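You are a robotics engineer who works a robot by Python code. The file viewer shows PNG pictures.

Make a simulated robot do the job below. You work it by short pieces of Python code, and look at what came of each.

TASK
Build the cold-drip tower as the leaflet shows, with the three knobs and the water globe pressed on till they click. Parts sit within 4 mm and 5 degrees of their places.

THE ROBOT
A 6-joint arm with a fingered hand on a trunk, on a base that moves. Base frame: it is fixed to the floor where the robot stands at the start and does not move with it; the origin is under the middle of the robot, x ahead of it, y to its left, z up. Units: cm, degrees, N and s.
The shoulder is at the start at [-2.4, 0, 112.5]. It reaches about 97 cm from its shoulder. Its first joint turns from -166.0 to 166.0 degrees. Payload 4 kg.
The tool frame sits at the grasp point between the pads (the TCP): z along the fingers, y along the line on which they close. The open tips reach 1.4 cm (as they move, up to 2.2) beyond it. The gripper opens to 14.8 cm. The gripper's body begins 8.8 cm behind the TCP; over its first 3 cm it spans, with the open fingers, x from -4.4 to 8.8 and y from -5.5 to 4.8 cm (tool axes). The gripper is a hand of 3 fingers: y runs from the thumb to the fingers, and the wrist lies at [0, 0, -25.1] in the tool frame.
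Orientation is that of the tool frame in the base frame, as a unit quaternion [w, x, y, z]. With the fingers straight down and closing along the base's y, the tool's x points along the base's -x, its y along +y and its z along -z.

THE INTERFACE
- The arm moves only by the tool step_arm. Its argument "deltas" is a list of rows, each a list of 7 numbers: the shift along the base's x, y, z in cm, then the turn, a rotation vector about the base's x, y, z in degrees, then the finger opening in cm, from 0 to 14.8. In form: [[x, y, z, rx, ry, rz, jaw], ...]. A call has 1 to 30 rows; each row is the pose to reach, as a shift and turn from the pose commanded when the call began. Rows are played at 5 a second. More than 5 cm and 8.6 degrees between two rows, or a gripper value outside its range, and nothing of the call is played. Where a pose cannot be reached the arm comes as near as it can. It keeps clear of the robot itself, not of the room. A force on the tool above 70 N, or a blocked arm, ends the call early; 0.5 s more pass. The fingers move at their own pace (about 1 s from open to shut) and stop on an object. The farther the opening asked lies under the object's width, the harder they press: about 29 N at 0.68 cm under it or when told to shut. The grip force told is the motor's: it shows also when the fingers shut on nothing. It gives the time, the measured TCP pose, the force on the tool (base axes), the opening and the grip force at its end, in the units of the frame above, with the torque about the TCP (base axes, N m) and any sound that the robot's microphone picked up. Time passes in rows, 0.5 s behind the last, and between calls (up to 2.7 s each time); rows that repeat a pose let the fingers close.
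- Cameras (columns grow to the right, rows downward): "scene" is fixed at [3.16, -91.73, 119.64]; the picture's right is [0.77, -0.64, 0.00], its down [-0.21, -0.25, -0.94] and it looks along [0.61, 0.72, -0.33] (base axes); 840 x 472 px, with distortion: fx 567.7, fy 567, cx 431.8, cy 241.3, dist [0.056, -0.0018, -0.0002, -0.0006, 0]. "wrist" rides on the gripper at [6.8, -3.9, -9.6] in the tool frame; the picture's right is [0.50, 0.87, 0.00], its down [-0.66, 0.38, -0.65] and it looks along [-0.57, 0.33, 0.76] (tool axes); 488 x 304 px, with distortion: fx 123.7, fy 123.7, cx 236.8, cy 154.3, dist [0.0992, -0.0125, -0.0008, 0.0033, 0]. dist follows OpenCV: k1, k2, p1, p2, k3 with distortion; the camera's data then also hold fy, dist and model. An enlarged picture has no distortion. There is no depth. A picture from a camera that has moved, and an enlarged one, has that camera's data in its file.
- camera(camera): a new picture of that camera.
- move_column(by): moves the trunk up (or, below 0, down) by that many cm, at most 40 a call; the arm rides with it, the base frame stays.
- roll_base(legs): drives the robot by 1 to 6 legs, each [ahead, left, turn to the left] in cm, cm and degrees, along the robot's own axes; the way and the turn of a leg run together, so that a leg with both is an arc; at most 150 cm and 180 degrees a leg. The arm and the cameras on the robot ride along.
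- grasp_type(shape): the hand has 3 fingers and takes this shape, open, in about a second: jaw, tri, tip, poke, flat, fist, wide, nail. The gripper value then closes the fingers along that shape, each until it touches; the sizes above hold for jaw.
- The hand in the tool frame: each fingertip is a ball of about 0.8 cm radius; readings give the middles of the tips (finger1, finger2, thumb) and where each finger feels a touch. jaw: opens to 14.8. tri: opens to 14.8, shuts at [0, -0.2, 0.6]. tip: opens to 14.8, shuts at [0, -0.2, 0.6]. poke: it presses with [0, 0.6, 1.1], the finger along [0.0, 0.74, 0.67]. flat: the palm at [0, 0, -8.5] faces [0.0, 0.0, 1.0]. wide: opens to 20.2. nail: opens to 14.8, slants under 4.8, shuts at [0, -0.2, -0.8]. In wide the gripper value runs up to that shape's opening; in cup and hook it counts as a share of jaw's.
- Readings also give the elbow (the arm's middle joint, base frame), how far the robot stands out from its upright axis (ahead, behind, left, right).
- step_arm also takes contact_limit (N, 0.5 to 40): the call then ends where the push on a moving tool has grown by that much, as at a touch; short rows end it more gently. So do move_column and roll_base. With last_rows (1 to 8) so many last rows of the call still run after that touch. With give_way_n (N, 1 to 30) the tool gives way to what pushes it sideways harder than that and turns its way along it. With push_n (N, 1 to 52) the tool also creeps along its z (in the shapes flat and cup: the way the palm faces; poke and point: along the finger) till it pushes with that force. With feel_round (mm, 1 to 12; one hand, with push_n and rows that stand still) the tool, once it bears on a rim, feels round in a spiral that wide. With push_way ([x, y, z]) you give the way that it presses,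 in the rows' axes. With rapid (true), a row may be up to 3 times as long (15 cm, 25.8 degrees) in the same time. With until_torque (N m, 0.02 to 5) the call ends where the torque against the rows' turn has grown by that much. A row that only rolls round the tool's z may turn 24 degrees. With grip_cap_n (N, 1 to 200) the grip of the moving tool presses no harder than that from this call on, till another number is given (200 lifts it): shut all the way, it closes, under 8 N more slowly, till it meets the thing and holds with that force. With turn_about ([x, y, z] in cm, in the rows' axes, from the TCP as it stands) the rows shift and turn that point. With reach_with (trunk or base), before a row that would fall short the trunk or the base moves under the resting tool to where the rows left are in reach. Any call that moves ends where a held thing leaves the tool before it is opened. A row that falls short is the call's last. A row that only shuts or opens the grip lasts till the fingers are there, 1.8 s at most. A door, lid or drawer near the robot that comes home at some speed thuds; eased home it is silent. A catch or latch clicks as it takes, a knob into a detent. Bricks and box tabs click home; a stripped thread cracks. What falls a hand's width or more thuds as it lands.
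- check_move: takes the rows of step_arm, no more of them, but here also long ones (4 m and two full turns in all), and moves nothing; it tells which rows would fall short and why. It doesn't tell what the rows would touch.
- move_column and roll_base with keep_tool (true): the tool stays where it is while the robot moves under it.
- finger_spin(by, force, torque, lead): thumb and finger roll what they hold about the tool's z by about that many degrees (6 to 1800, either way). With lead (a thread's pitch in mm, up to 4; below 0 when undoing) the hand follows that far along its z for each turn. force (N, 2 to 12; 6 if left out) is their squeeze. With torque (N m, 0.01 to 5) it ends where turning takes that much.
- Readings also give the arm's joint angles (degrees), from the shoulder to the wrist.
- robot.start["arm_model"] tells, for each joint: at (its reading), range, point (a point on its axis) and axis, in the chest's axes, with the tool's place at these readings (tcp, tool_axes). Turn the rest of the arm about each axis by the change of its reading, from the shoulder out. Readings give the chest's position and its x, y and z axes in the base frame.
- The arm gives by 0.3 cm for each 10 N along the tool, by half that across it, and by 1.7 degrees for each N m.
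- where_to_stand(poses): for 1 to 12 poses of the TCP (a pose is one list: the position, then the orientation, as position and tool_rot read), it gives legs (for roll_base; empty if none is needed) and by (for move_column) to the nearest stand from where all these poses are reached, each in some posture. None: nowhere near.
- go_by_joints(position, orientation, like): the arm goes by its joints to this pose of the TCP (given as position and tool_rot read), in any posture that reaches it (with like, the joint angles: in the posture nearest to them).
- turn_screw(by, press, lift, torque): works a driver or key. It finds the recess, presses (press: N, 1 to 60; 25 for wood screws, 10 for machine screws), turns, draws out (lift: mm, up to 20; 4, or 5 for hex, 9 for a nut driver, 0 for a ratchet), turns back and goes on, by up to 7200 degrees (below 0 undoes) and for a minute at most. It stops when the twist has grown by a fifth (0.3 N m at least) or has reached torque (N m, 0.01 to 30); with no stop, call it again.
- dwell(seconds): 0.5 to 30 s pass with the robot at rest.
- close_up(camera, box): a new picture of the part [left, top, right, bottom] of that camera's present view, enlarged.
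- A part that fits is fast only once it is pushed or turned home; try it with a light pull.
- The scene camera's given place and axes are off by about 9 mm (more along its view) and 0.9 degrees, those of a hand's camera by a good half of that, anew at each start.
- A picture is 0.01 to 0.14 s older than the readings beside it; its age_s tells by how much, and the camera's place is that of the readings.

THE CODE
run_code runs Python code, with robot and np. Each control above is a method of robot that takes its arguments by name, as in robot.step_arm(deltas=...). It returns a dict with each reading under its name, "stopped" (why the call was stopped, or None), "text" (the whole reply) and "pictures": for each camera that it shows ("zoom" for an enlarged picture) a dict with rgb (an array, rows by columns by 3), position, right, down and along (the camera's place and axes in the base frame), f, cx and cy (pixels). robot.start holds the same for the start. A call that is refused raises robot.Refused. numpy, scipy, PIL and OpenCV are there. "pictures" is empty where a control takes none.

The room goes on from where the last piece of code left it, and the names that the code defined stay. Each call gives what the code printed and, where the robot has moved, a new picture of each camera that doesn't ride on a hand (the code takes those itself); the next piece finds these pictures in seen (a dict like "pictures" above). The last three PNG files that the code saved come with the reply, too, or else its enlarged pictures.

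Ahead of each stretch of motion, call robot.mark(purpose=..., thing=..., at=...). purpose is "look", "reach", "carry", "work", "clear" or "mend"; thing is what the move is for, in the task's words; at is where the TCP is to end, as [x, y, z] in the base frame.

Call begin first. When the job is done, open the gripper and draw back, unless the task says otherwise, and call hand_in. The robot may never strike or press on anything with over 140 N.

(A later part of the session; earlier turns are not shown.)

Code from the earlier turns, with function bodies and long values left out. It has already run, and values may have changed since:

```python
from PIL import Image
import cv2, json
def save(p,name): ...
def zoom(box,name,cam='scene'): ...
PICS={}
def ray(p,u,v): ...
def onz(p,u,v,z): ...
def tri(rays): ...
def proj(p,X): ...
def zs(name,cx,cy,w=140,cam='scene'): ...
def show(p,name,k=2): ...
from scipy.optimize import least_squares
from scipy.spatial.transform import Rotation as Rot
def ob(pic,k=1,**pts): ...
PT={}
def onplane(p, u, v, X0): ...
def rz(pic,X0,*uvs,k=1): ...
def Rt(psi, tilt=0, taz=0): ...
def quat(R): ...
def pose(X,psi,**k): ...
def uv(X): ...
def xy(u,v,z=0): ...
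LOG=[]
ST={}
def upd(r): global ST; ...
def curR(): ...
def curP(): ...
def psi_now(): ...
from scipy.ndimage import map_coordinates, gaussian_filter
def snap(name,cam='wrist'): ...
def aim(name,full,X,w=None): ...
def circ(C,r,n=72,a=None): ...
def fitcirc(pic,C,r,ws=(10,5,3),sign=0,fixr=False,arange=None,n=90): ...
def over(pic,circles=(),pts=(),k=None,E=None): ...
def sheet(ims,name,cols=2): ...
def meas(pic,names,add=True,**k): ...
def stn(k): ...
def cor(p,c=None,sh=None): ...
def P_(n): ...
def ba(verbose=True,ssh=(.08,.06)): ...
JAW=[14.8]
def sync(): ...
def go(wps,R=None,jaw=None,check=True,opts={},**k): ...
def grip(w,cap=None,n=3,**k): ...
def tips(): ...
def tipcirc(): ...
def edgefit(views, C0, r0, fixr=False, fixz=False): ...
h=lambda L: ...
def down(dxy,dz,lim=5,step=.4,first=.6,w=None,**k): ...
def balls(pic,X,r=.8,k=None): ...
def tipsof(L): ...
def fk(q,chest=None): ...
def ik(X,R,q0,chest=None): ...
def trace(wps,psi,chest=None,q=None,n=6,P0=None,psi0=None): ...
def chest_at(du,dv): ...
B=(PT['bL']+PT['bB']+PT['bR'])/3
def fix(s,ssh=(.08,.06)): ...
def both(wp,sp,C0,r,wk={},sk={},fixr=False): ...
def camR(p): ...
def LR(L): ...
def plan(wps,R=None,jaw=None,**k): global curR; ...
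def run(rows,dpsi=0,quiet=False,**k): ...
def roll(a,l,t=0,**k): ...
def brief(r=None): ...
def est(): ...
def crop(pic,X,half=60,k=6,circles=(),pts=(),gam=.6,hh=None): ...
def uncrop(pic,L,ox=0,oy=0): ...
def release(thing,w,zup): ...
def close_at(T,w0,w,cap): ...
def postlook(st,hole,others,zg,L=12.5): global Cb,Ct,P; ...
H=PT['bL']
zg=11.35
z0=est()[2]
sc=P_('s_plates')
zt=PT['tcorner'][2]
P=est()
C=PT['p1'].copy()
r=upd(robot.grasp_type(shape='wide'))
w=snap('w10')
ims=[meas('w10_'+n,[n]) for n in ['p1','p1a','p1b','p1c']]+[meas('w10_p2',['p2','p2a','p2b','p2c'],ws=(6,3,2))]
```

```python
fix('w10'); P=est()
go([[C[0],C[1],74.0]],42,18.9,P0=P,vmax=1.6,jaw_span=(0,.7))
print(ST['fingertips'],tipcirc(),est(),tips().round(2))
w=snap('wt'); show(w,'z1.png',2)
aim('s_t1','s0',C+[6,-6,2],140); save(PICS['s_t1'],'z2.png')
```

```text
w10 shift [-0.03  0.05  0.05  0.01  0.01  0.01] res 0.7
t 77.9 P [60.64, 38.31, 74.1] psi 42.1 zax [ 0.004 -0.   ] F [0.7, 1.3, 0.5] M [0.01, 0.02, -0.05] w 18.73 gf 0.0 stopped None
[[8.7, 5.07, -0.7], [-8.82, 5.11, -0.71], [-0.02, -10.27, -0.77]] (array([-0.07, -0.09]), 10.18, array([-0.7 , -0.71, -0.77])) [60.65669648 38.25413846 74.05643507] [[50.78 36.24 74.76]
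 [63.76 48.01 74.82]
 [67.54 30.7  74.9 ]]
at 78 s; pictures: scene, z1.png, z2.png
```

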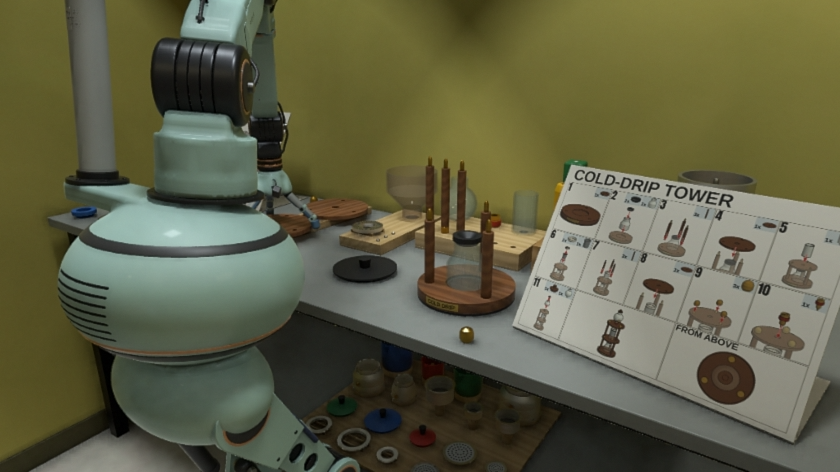

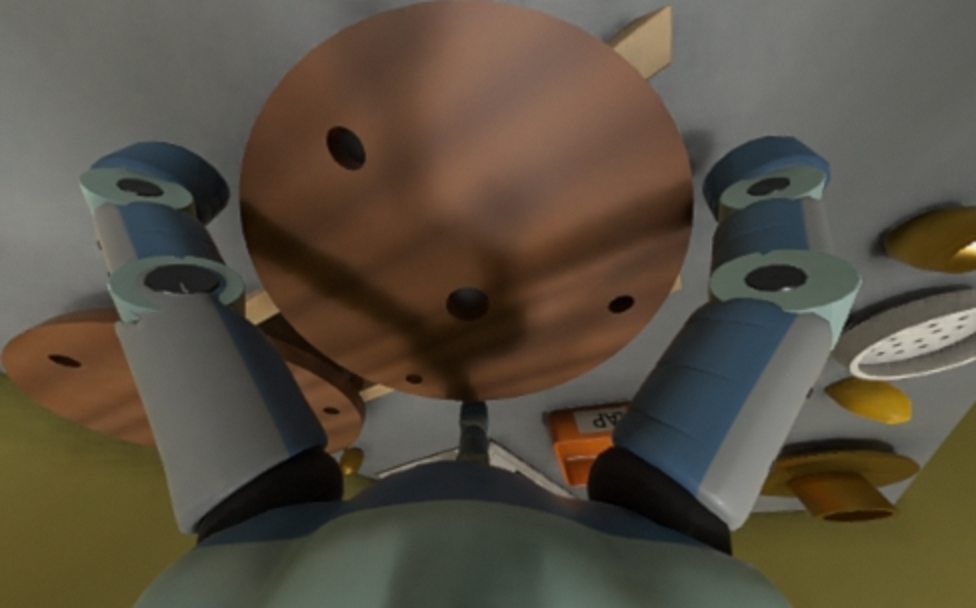

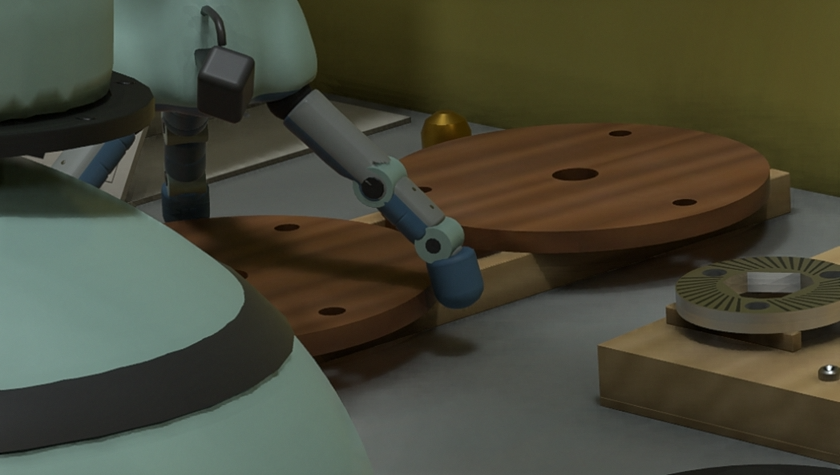

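```python
close_at([C[0],C[1],73.68],18.9,16.5,18)
print(tips().round(2))
w=snap('w11'); show(w,'z1.png',2)
for n in ['p1','p1a','p1b','p1c']: aim('w11_'+n,'w11',PT[n]); meas('w11_'+n,[n],add=False)
aim('s_t1','s0',C+[6,-6,2],140); save(PICS['s_t1'],'z2.png')
```

```text
trim [ 0.07  0.04 -0.38]
t 79.0 P [60.65, 38.38, 73.75] psi 42.1 zax [ 0.004 -0.   ] F [-1.0, 1.2, 2.7] M [0.0, 0.0, 0.03] w 18.4 gf 18.0 stopped None
   mean force : [-1.09, 0.89, 2.35]
   touch : [[7.83, 4.39, -1.25], [-7.75, 4.33, -1.2], [0.15, -9.16, -1.19]]
[[8.36, 4.77, -0.43], [-8.29, 4.63, -0.46], [0.03, -9.69, -0.49]] (array([ 0.08, -0.09]), 9.6, array([-0.43, -0.46, -0.49])) [60.74 38.33 73.74]
[[51.25 36.32 74.14]
 [63.7  47.37 74.22]
 [67.12 31.17 74.27]]
w11_p1 p1 d [ 0.2  -0.11] r 1.07 inl 0.93
w11_p1a p1a d [ 0.2  -0.06] r 0.55 inl 1.00
w11_p1b p1b d [ 0.25 -0.16] r 0.55 inl 1.00
w11_p1c p1c d [ 0.14 -0.13] r 0.55 inl 1.00
at 79 s; pictures: scene, z1.png, z2.png
```

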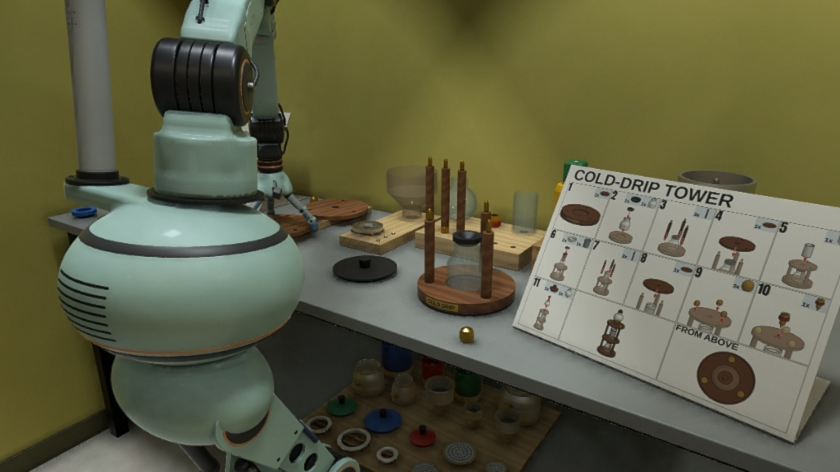

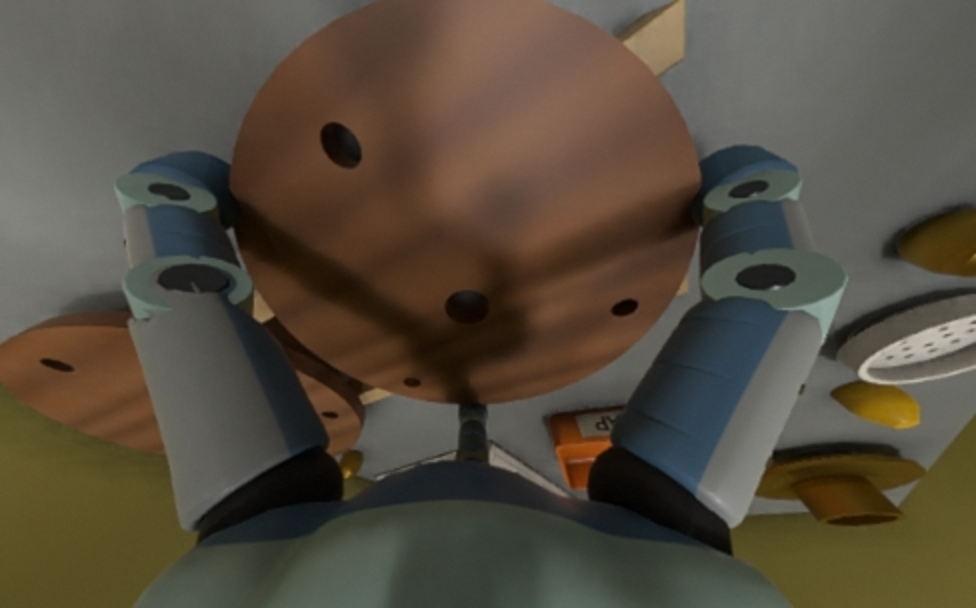

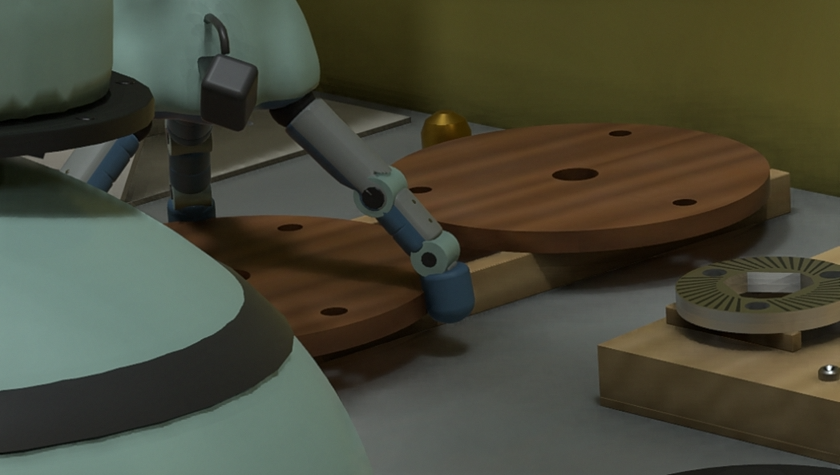

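```python
P=est()
robot.mark(purpose='carry',thing='middle plate',at=[float(B[0]),float(B[1]),87.2])
go([[P[0],P[1],P[2]+3]],42,P0=P,vmax=1.5)
print(ST['fingertips'],tipcirc())
def plate_pose(st,Cg,ang,tag=''):
    # fit plate pose (x,y,z,yaw,tilts) from its four holes and rim in the wrist view
    loc=[np.zeros(3)]+[7.19*np.array([np.cos(np.radians(a)),np.sin(np.radians(a)),0]) for a in (0,120,240)]
    obs=[];ims=[]
    for i,l in enumerate(loc):
        X=Cg+Rot.from_euler('z',ang,degrees=True).apply(l); n='%s_h%d'%(st,i); aim(n,st,X)
        f=fitcirc(n,X,1.07 if i==0 else .55,ws=(16,7,3),sign=0,fixr=True); f=f and fitcirc(n,f['C'],1.07 if i==0 else .55,ws=(3,2))
        if f is None: print(i,'none'); ims.append(over(n)); continue
        print(i,(f['C']-X).round(2),'r %.2f inl %.2f'%(f['r'],f['inl'])); ims.append(over(n,[(f['C'],f['r'])]))
        if f['inl']>.5: obs.append((n,l,f['uv']))
    def pts(x,l): return x[:3]+(Rot.from_rotvec(np.radians([x[4],x[5],0]))*Rot.from_euler('z',x[3],degrees=True)).apply(l)
    s=least_squares(lambda x:np.concatenate([proj(P_(n),pts(x,l))[0]-q for n,l,q in obs]+[x[4:]*.3]),[*Cg,ang,0,0])
    print('plate',s.x.round(2),'res',np.abs(s.fun).max().round(2)); return s.x,[pts(s.x,l) for l in loc],ims
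w=snap('wt'); P=est(); x,hs,ims=plate_pose('wt',P+[.1,0,1.0],42); print(x[:3]-P)
```

```text
t 80.5 P [60.74, 38.38, 76.7] psi 42.1 zax [ 0.004 -0.   ] F [-0.8, -0.7, -1.6] M [0.01, 0.03, 0.03] w 18.35 gf 18.2 stopped None
   touch : [[7.67, 4.48, -1.19], [-7.72, 4.26, -1.19], [0.08, -9.17, -1.26]]
[[8.36, 4.77, -0.43], [-8.34, 4.67, -0.27], [-0.04, -9.77, -0.47]] (array([ 0.04, -0.12]), 9.65, array([-0.43, -0.27, -0.47]))
0 [ 0.09 -0.18  0.  ] r 1.07 inl 0.92
1 [ 0.1 -0.3  0. ] r 0.54 inl 1.00
2 [ 0.14 -0.12  0.  ] r 0.54 inl 0.98
3 [ 0.01 -0.16  0.  ] r 0.55 inl 1.00
plate [ 6.100e+01  3.815e+01  7.756e+01  4.136e+01 -1.800e-01  6.000e-02] res 0.11
[ 0.20124105 -0.14795696  0.9565067 ]
at 80 s; pictures: scene, 285_zoom.png, 286_zoom.png, 287_zoom.png
```

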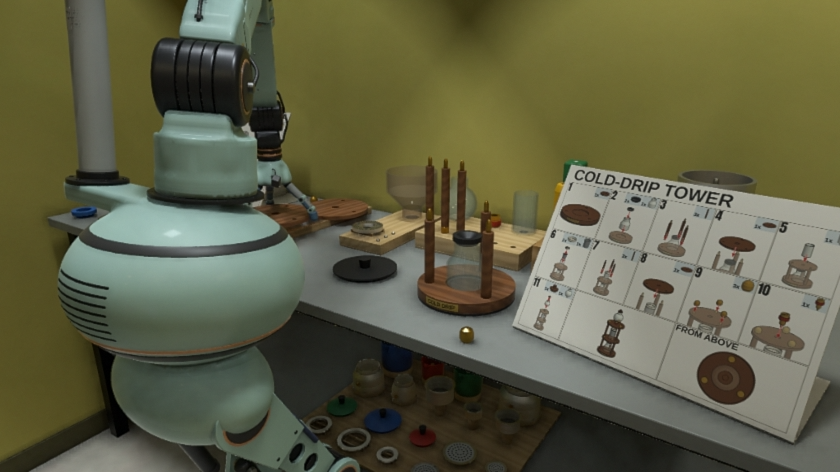

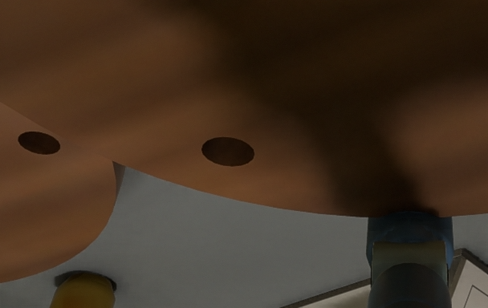

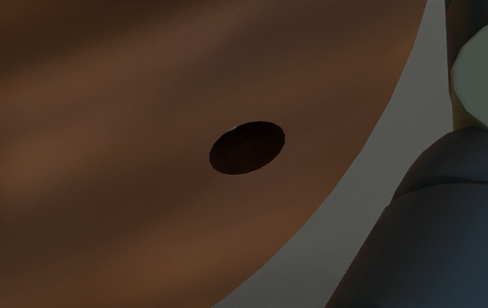

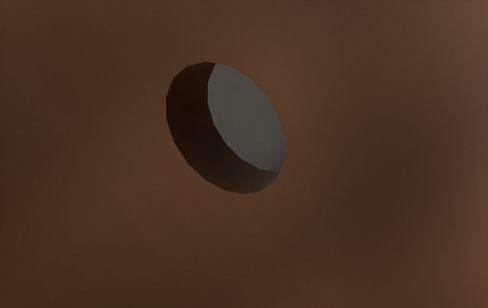

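```python
zt=PT['bL'][2]
PIN={}
for n,tp,sh in [('bL',(190,117.5),(190,189)),('bB',(530,71),(528,138)),('bR',(545,185),(543,260))]:
    f=fitcirc('s_pins',PT[n]+[0,0,12.48],.98,ws=(5,3,2),arange=(130,320),fixr=True)
    a=onz(P_('s_pins'),*tp,zt+12.48+2.31); PIN[n]=a; print(n,'tip off',(a-PT[n])[:2].round(2),'shoulder off',(onz(P_('s_pins'),*sh,zt+12.48)-PT[n])[:2].round(2),(f['C']-PT[n])[:2].round(2),f['inl'])
B=(PT['bL']+PT['bB']+PT['bR'])/3
P=est(); T=np.array([B[0]-.12,B[1]+.22,90.4])
go([[P[0],P[1],88],[T[0]-3,T[1]+14,93.5],[T[0],T[1],93],T],17.85,P0=P,blend=6,vmax=3.6,acc=.7,rot_span=(.1,.8))
w=snap('w12'); show(w,'z1.png',2); P=est(); x,hs,ims=plate_pose('w12',P+[.12,-.22,.96],17.1); print(x[:3]-P)
aim('s_t1','s0',B+[0,0,15],150); sheet(ims,'z2.png'); save(PICS['s_t1'],'z3.png')
```

```text
bL tip off [ 0.01 -0.05] shoulder off [-0.02 -0.09] [-0.05 -0.11] 0.8444444444444444
bB tip off [-0.15 -0.1 ] shoulder off [-0.05 -0.03] [-0.1  -0.07] 0.8444444444444444
bR tip off [-0.04  0.01] shoulder off [-0.01 -0.  ] [-0.07 -0.05] 0.9222222222222223
t 86.4 P [73.03, -18.06, 91.49] psi 17.9 zax [-0.003  0.004] F [0.5, -0.9, 0.3] M [0.02, 0.07, 0.03] w 16.1 gf 0.1 stopped stopped in row 27: the held thing left the tool; the commanded pose is now the measured one
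   touch : [[8.11, 4.8, 0.59], None, None]
0 none
1 [-0.01  0.14  0.  ] r 0.57 inl 0.49
2 [-0.33 -0.05  0.  ] r 0.46 inl 0.09
3 none
plate [ 73.19 -18.19  92.42  17.1    0.     0.  ] res 0.0
[ 0.12 -0.22  0.96]
at 87 s; pictures: scene, z1.png, z2.png, z3.png
```

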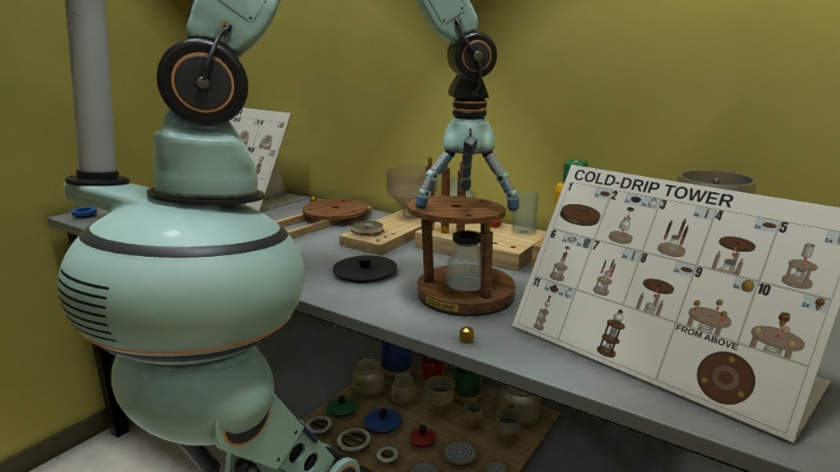

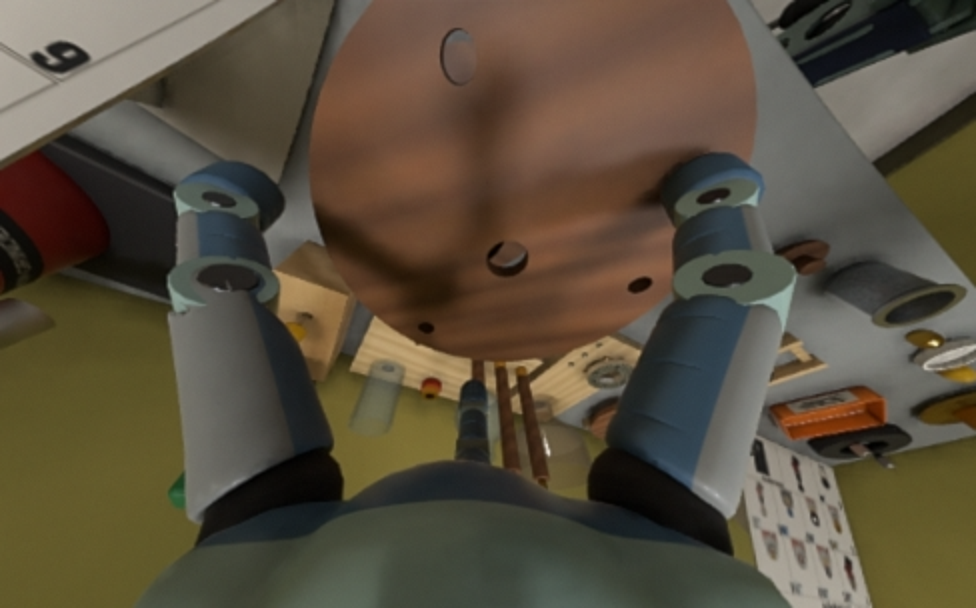

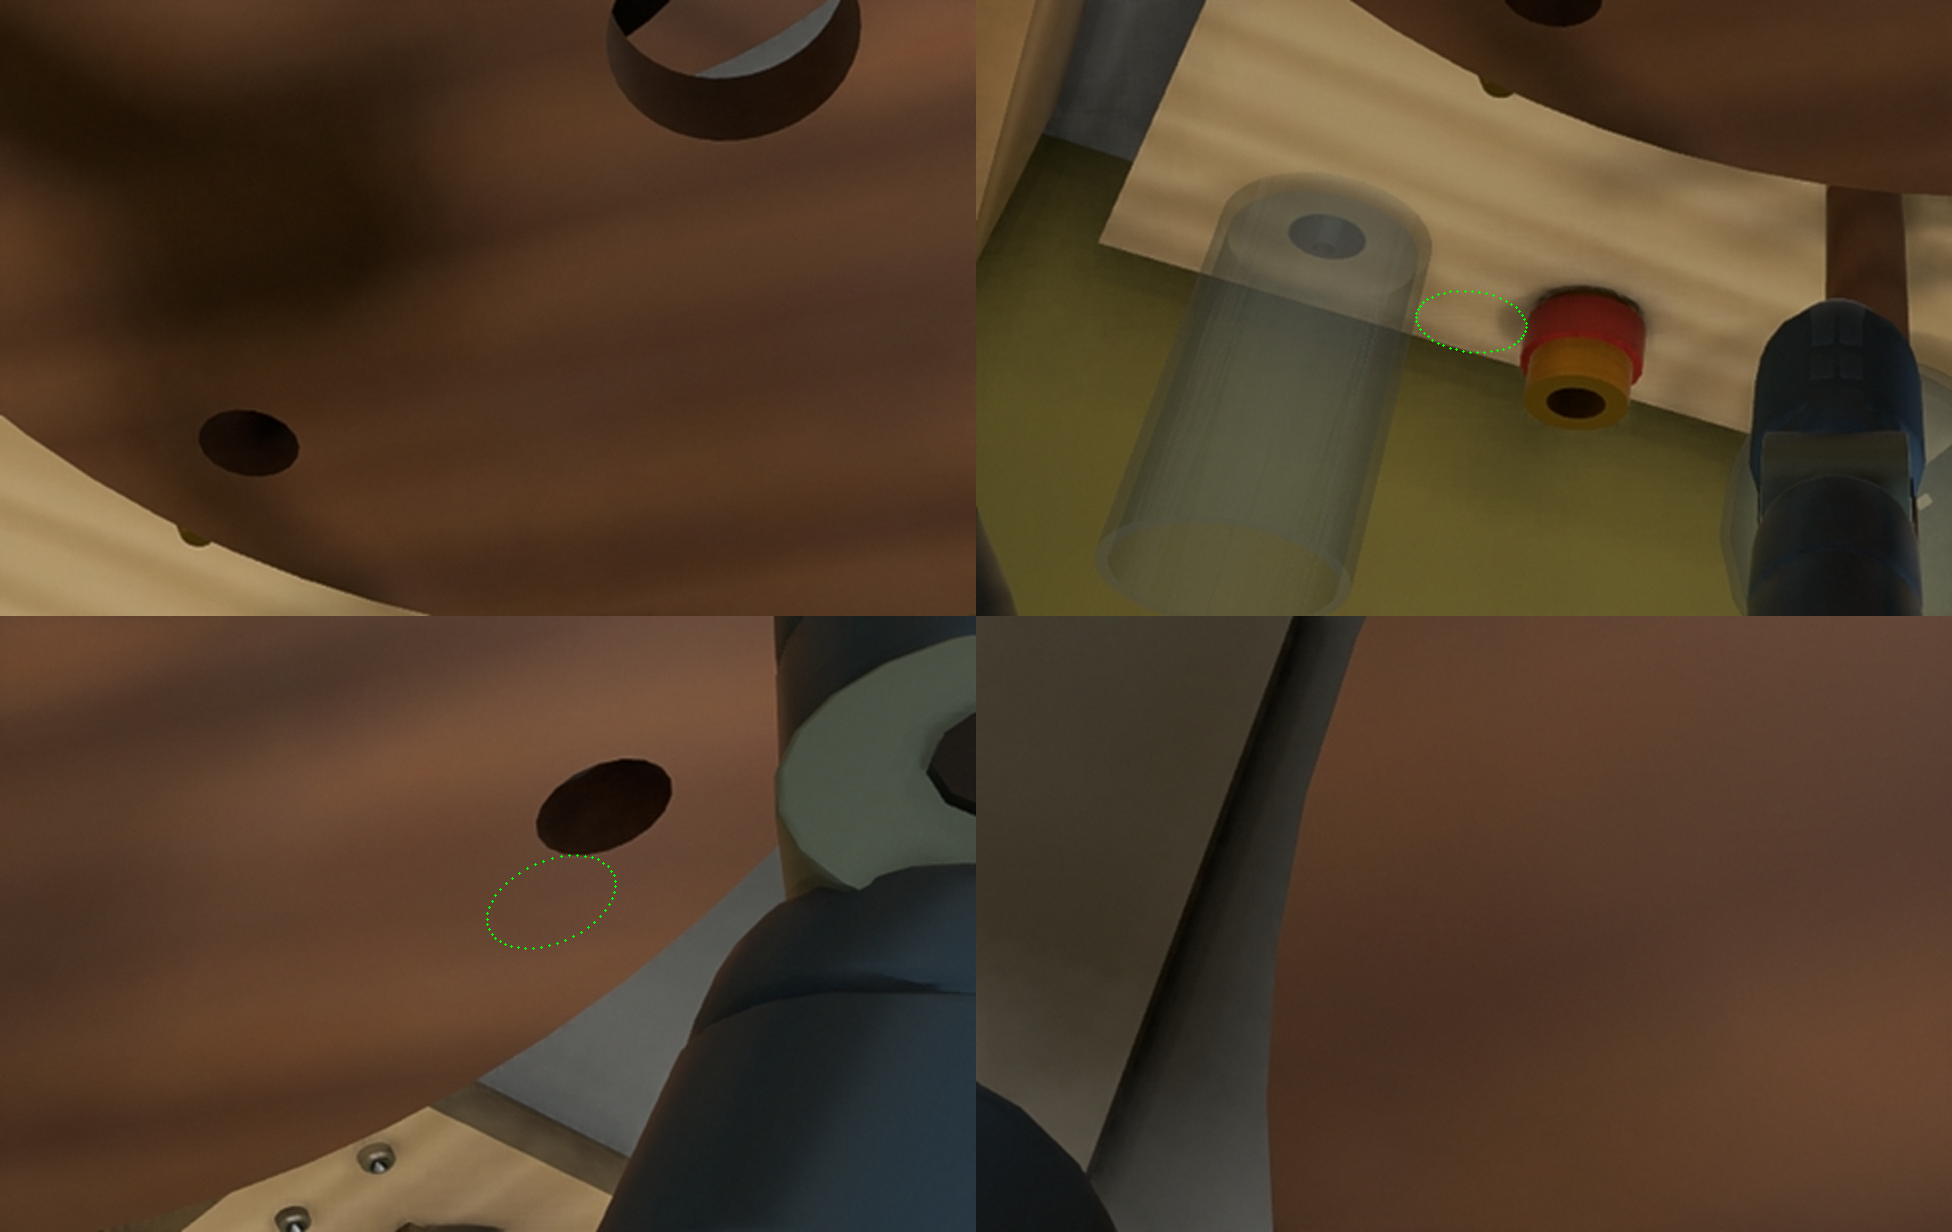

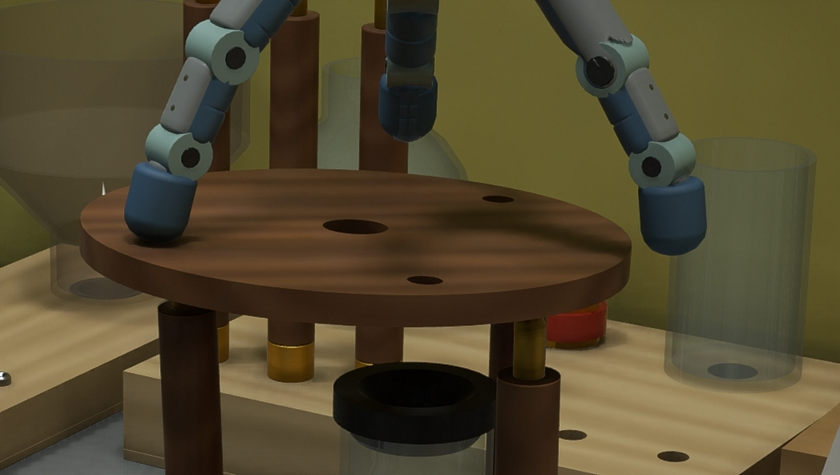

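```python
print(ST['text'])
PICS['s_m1']=PICS['s_t1']
loc=[np.zeros(3)]+[7.19*np.array([np.cos(np.radians(a)),np.sin(np.radians(a)),0]) for a in (0,120,240)]
def ppts(x,l): return x[:3]+(Rot.from_rotvec(np.radians([x[4],x[5],0]))*Rot.from_euler('z',x[3],degrees=True)).apply(l)
obs=[('w12',0,(507/2-.25,258/2-.25),.3),('w12',3,(458/2-.25,56/2-.25),.3),('w12_h0',1,(249/2-.25,442.5/2-.25),1),('w12_h2',2,(604.5/2-.25,(806-616)/2-.25),1),('s_m1',0,(355.5,226.5),1),('s_m1',1,(498,199),1),('s_m1',3,(425,280),1)]
s=least_squares(lambda x:np.concatenate([(proj(P_(n),ppts(x,loc[i]))[0]-q)/w_ for n,i,q,w_ in obs]),[71,-17,90,10,0,0]); x=s.x
print(x.round(2),s.fun.round(1))
Rp=Rot.from_rotvec(np.radians([x[4],x[5],0]))*Rot.from_euler('z',x[3],degrees=True)
for n in PIN:
    q=Rp.inv().apply(PIN[n]-x[:3]); print(n,'tip in plate frame',q.round(2),'r %.2f'%np.hypot(*q[:2]))
print(tips().round(2))
aim('s_t2','s0',B+[0,0,8],220); save(PICS['s_t2'],'z1.png')
aim('w12_bB','w12',PIN['bB']); 
sheet([crop('s_m1',PIN['bL'],70,5,pts=[PIN['bL']]),crop('s_m1',PIN['bR'],70,5,pts=[PIN['bR'],PIN['bB']]),crop('w12_bB',PIN['bB'],70,5,pts=[PIN['bB']])],'z2.png',3)
```

```text
t: 86.4
position: [73.03, -18.06, 91.49]
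tool_rot: [-0.001, -0.156, 0.988, 0.002]
contact_force: [0.5, -0.9, 0.3]
moment: [0.02, 0.07, 0.03]
grip_width: 16.1
grasp_force: 0.1
shape: wide
fingertips: [[8.07, 4.86, -0.08], [-8.01, 4.67, -0.01], [-0.02, -9.09, -0.02]]
touch: [[8.11, 4.8, 0.59], -, -]
joint angles: [39.3, 22.0, 0.0, 120.2, 9.0, 32.6, -137.6]
elbow: [54.28, -7.88, 143.72]
joints allow a turn about the tool's z of: [310.0, -30.0]
trunk travel left (down, up): [-27.5, 4.2]
robot x, y, heading: [35.72, -1.74, 17.0]
stands out: [39.8, 27.8, 34.2, 36.5]
chest position: [30.94, -3.18, 112.9]
chest axes: [[0.9479, 0.2898, -0.1321], [-0.2923, 0.9563, -0.0001], [0.1263, 0.0388, 0.9912]]
stopped in row 27: the held thing left the tool; the commanded pose is now the measured one
[ 70.84 -17.68  90.19   4.89  -1.09   3.5 ] [ 1.   2.5  1.2  0.2 -0.3 -0.9  0.7 -0.9  1.2  0.2  1.2 -0.4  1.6  0.4]
bL tip in plate frame [-2.4   4.57 -1.03] r 5.16
bB tip in plate frame [ 9.29  0.67 -0.35] r 9.31
bR tip in plate frame [ 0.15 -7.58 -1.03] r 7.58
[[ 63.86 -15.92  91.6 ]
 [ 79.21 -11.15  91.51]
 [ 75.85 -26.7   91.47]]
at 87 s; pictures: z1.png
```

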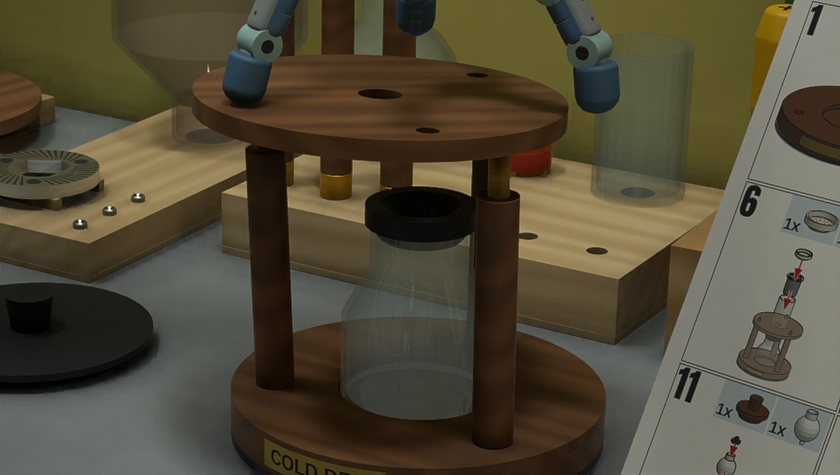

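```python
robot.mark(purpose='mend',thing='middle plate',at=[float(a) for a in curP()])
r=upd(robot.dwell(seconds=3)); print(r['text'])
for L in LOG:
    if 'mean force' in L: print(L['t'],L['mean force'])
w=snap('w12'); aim('w12_bB','w12',PIN['bB']); aim('s_m1','s0',B+[0,0,14],140); aim('s_m2','s0',B+[0,0,3],140)
sheet([crop('s_m1',PIN['bL'],70,5,pts=[PIN['bL']]),crop('s_m1',PIN['bR'],70,5,pts=[PIN['bR'],PIN['bB']]),crop('w12_bB',PIN['bB'],70,5,pts=[PIN['bB']]),crop('s_m1',tips()[0],70,5,pts=[tips()[0]])],'y2.png',2)
sheet([over('s_m1',[(PT[n]+[0,0,12.48],.98) for n in PIN]),over('s_m2',[(PT[n],.98) for n in PIN])],'y3.png',1)
```

```text
t: 89.7
position: [73.06, -18.06, 91.5]
tool_rot: [-0.001, -0.156, 0.988, 0.002]
contact_force: [-0.7, 0.0, 0.9]
mean force: [0.01, -0.04, 0.51]
moment: [0.02, 0.04, -0.01]
grip_width: 16.59
grasp_force: 0.0
shape: wide
fingertips: [[7.84, 4.5, 0.15], [-7.79, 4.46, 0.07], [-0.05, -9.11, 0.01]]
touch: [[7.92, 4.56, 0.77], -, -]
joint angles: [39.3, 21.9, 0.0, 120.3, 9.1, 32.5, -137.6]
elbow: [54.11, -7.47, 143.91]
trunk travel left (down, up): [-27.5, 4.2]
robot x, y, heading: [35.72, -1.74, 17.0]
stands out: [39.5, 27.8, 34.2, 36.4]
chest position: [30.96, -3.19, 112.9]
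chest axes: [[0.9479, 0.2898, -0.1322], [-0.2924, 0.9563, 0.0], [0.1264, 0.0387, 0.9912]]
7.6 [-0.13, 0.11, 0.19]
14.8 [0.14, 0.05, 0.16]
23.3 [0.02, 0.22, 0.05]
29.4 [-0.06, 0.04, 0.79]
37.8 [0.04, 0.15, 0.19]
44.5 [-0.1, 0.15, 0.29]
49.3 [0.1, -0.31, 0.4]
56.9 [0.04, -0.19, 0.82]
62.6 [0.01, 0.18, -0.12]
70.2 [-0.03, 0.12, 0.81]
79.0 [-1.09, 0.89, 2.35]
89.7 [0.01, -0.04, 0.51]
at 90 s; pictures: scene, y2.png, y3.png
```

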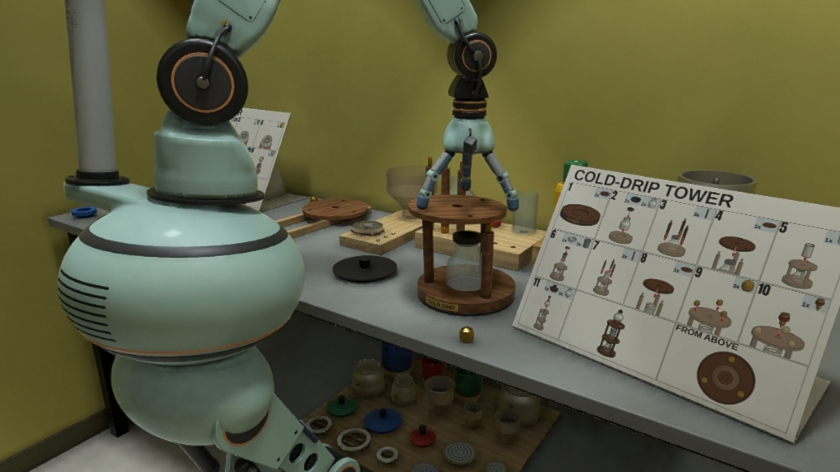

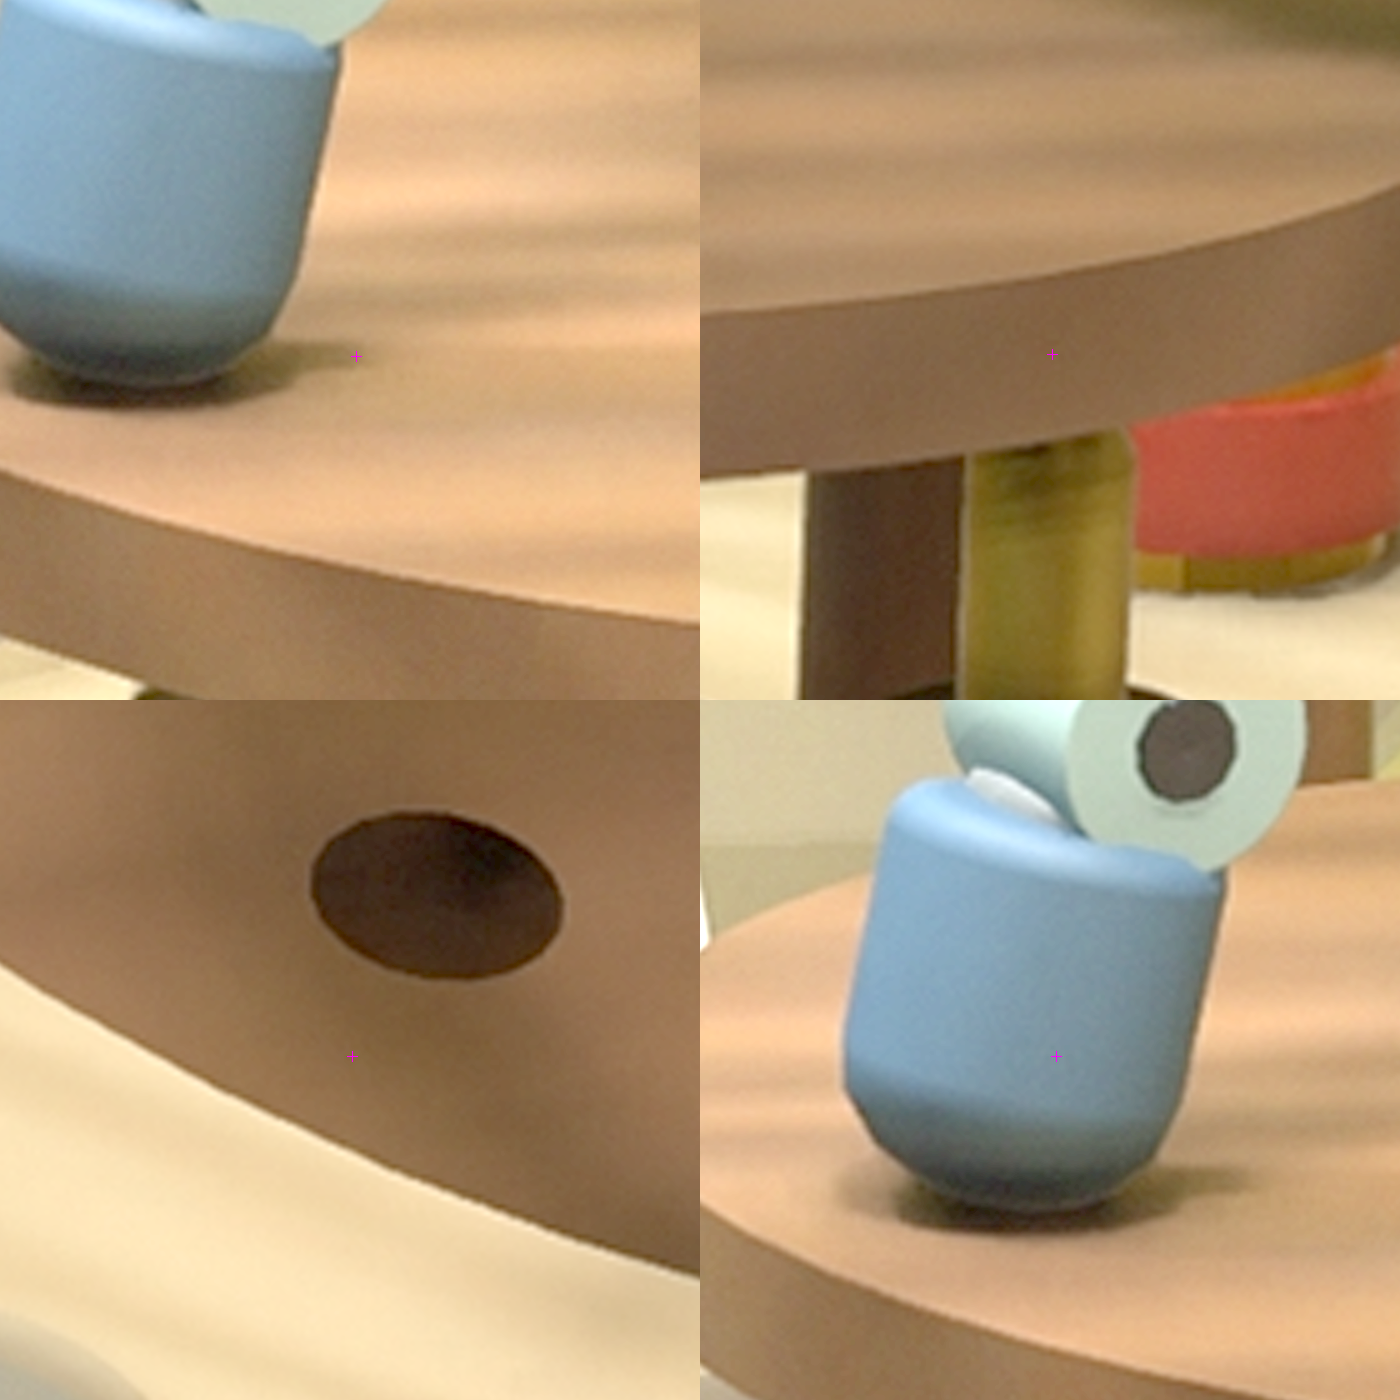

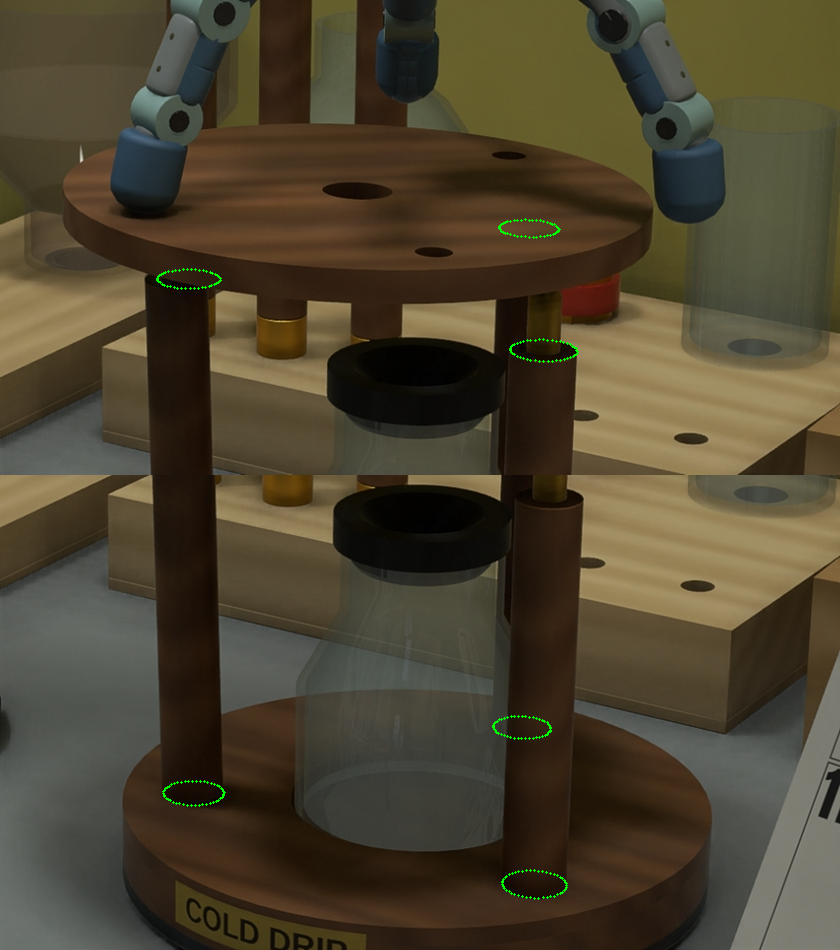

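```python
def tcirc(x,l,r,a):
    return np.array([ppts(x,l+np.array([r*np.cos(t),r*np.sin(t),0])) for t in a]) if len(a)<4 else x[:3]+(Rot.from_rotvec(np.radians([x[4],x[5],0]))*Rot.from_euler('z',x[3],degrees=True)).apply(l+np.stack([r*np.cos(a),r*np.sin(a),0*a],1))
IMC={}
def edges_on(pic,curve,curve2,w):
    p=P_(pic); key=id(p['rgb'])
    if key not in IMC: IMC[key]=(p['rgb'],gaussian_filter(p['rgb'].astype(float),(0.8,0.8,0)))
    im=IMC[key][1]; H,W=im.shape[:2]
    q=proj(p,curve); t=proj(p,curve2)-q; t/=np.linalg.norm(t,axis=1)[:,None]; nn=np.stack([t[:,1],-t[:,0]],1)
    s=np.arange(-w-1,w+1.01,.25); S=q[:,None,:]+s[None,:,None]*nn[:,None,:]
    ok=(S[...,0].min(1)>1)&(S[...,0].max(1)<W-2)&(S[...,1].min(1)>1)&(S[...,1].max(1)<H-2)&((curve-p['position'])@p['along']>1)
    pr=np.stack([map_coordinates(im[...,c],[S[...,1],S[...,0]],order=1) for c in range(3)],-1)
    g=np.linalg.norm(pr[:,8:]-pr[:,:-8],axis=2); i=g.argmax(1); ok&=(g.max(1)>4)&(i>0)&(i<g.shape[1]-1)
    return q+s[4:-4][i][:,None]*nn,nn,ok
PL=[(loc[0],1.07,40),(loc[1],.545,30),(loc[2],.545,30),(loc[3],.545,30),(loc[0],8.99,200)]
def platefit(pics,x,ws=(14,8,4,2)):
    x=np.array(x,float)
    for w in ws:
        D=[]
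        for pic in pics:
            for l,r,n in PL:
                a=np.linspace(0,2*np.pi,n,endpoint=False); E,nn,ok=edges_on(pic,tcirc(x,l,r,a),tcirc(x,l,r,a+1e-3),w)
                if ok.sum()>4: D.append((P_(pic),l,r,a[ok],E[ok],nn[ok]))
        res=lambda y:np.concatenate([((proj(p,tcirc(y,l,r,a))-E)*nn).sum(1) for p,l,r,a,E,nn in D])
        s=least_squares(res,x,loss='cauchy',f_scale=max(.7,w/4)); x=s.x
    print('plate',np.round(x,2).tolist(),'inl',int((np.abs(s.fun)<1).sum()),'of',len(s.fun),'med %.2f'%np.median(np.abs(s.fun))); return x
def plateover(pic,x,pts=()):
    p=P_(pic); k=2 if p['cam']=='wrist' else 1; im=over(pic,pts=pts)
    for l,r,n in PL:
        for u,v in proj(p,tcirc(x,l,r,np.linspace(0,2*np.pi,n//2,endpoint=False))):
            if abs(u)<3000 and abs(v)<3000: cv2.circle(im,(int(round((u+.5)*k-.5)),int(round((v+.5)*k-.5))),1,(0,255,0),-1)
    return im
def platelook(st,x,sc=True,extra=(),ws=(14,8,4,2)):
    snap(st); pics=[]
    for i in range(4): aim('%s_h%d'%(st,i),st,ppts(x,loc[i]),100); pics.append('%s_h%d'%(st,i))
    if sc: aim('s_pl','s0',x[:3]-[0,0,1],140); pics.append('s_pl')
    x=platefit(pics,x,ws); sheet([plateover(p,x) for p in pics],'y1.png'); return x
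x=np.array([70.9,-17.7,90.3,4.9,-.6,2.0])
x=platelook('w12',x)
def rel(x):
    Rp=Rot.from_rotvec(np.radians([x[4],x[5],0]))*Rot.from_euler('z',x[3],degrees=True)
    for n in PIN:
        q=Rp.inv().apply(PIN[n]-x[:3]); print(n,'tip in plate frame',q.round(2),'r %.2f'%np.hypot(*q[:2]))
    for t in tips()+(est()-curP()):
        q=Rp.inv().apply(t-x[:3]); print('finger',q.round(2),'r %.2f'%np.hypot(*q[:2]))
rel(x)
```

```text
plate [71.08, -17.7, 90.22, 5.29, -0.74, 2.18] inl 440 of 502 med 0.29
bL tip in plate frame [-2.62  4.62 -1.02] r 5.31
bB tip in plate frame [ 9.05  0.65 -0.6 ] r 9.07
bR tip in plate frame [-0.15 -7.54 -1.04] r 7.54
finger [-6.7   2.22  0.89] r 7.05
finger [8.55 5.6  1.58] r 10.22
finger [ 3.98 -9.33  1.27] r 10.15
at 90 s; pictures: y1.png
```

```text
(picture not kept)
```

```python
P=est(); print(P,JAW)
robot.mark(purpose='mend',thing='middle plate',at=[float(P[0]+1.3),float(P[1]),float(P[2]-.35)])
rows=[[0,0,-z,0,0,0,16.5] for z in (.08,.17,.26,.35,.35)]+[[float(d),0,-.35,0,0,0,16.5] for d in np.linspace(.13,1.3,10)]
run(rows); print(est()-P,ST['fingertips'])
x0=x.copy(); x=platelook('w13',x+[.9,0,.1,0,1.2,-4],ws=(40,25,14,8,4,2)); rel(x)
aim('s_m2','s0',B+[0,0,8],200); Image.fromarray(over('s_m2',[(PT[n]+[0,0,12.48],.98) for n in PIN])).save('y3.png')
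```

```text
[ 73.08784044 -17.96241694  91.47287338] [16.5]
t 92.9 P [74.36, -17.85, 91.06] psi 17.9 zax [-0.003  0.004] F [-0.7, 0.2, 1.8] M [-0.02, 0.08, 0.03] w 16.62 gf 0.1 stopped None
   touch : [[7.78, 4.5, 0.74], None, None]
[ 1.26260398  0.04268836 -0.39549677] [[7.84, 4.5, 0.15], [-7.79, 4.46, 0.07], [-0.05, -9.11, 0.01]]
plate [72.1, -18.07, 90.42, 2.36, 0.6, -2.33] inl 449 of 483 med 0.25
bL tip in plate frame [-3.94  4.87 -1.04] r 6.27
bB tip in plate frame [ 7.91  1.5  -1.5 ] r 8.06
bR tip in plate frame [-0.86 -7.15 -1.07] r 7.20
finger [-6.48  2.29  0.78] r 6.87
finger [8.58 6.45 0.19] r 10.74
finger [ 4.78 -8.7   0.49] r 9.92
at 93 s; pictures: scene, y1.png, y3.png
```

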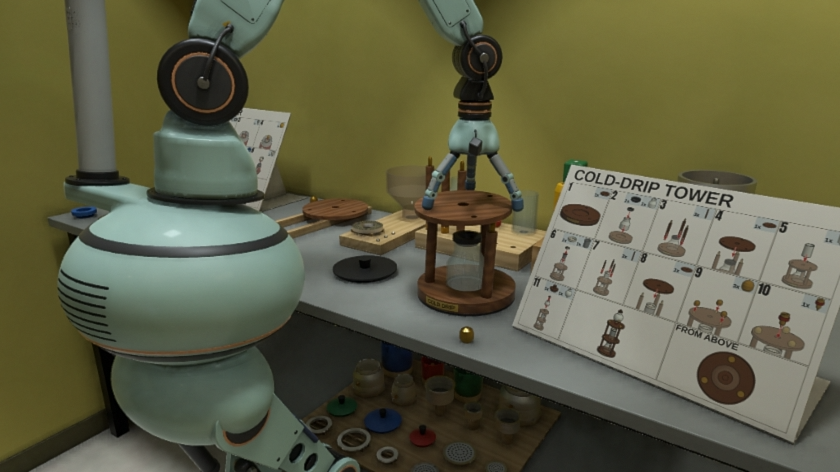

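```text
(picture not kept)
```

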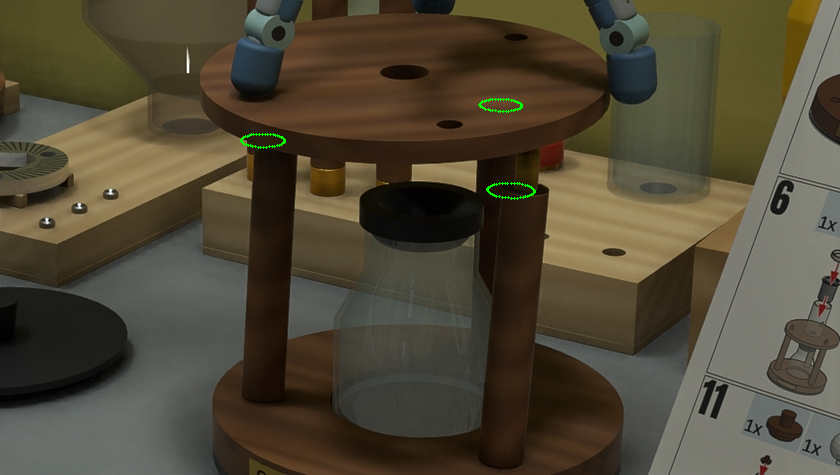

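```python
P=est()
robot.mark(purpose='mend',thing='middle plate',at=[float(P[0]),float(P[1]),float(P[2]+1.2)])
rows=[[0,0,float(z),0,0,0,16.5] for z in (.06,.13,.2,.28,.38,.55,.85,1.2)]
run(rows)
x=platelook('w14',np.array([71.7,-17.9,90.3,3.5,0,0]),ws=(40,25,14,8,4,2)); rel(x)
aim('s_m2','s0',B+[0,0,8],200); Image.fromarray(over('s_m2',[(PT[n]+[0,0,12.48],.98) for n in PIN])).save('y3.png')
```

```text
t 94.7 P [74.26, -17.95, 92.3] psi 17.9 zax [-0.     0.002] F [-0.2, 0.2, -0.6] M [0.03, -0.01, 0.0] w 16.63 gf 0.0 stopped None
plate [71.37, -17.9, 90.33, 1.99, -0.03, 0.03] inl 435 of 508 med 0.43
bL tip in plate frame [-3.21  4.66 -1.07] r 5.66
bB tip in plate frame [ 8.68  1.36 -1.07] r 8.78
bR tip in plate frame [-0.05 -7.34 -1.08] r 7.34
finger [-5.82  2.01  1.81] r 6.15
finger [9.22 6.27 1.91] r 11.15
finger [ 5.51 -8.9   1.93] r 10.47
at 95 s; pictures: scene, y1.png, y3.png
```

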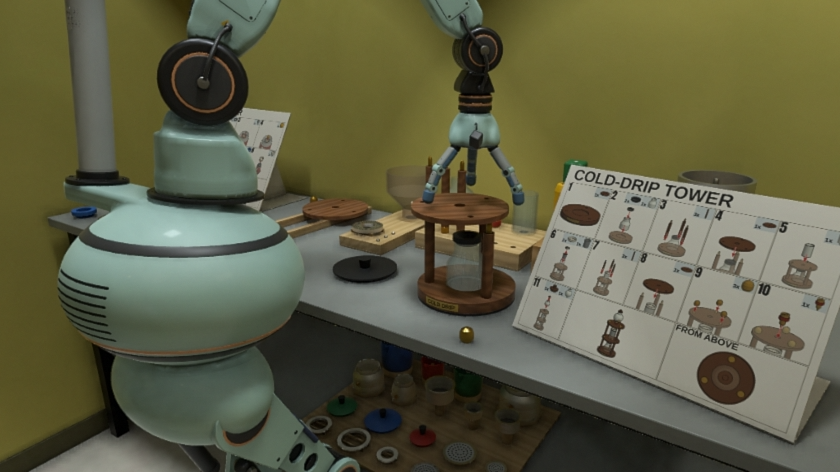

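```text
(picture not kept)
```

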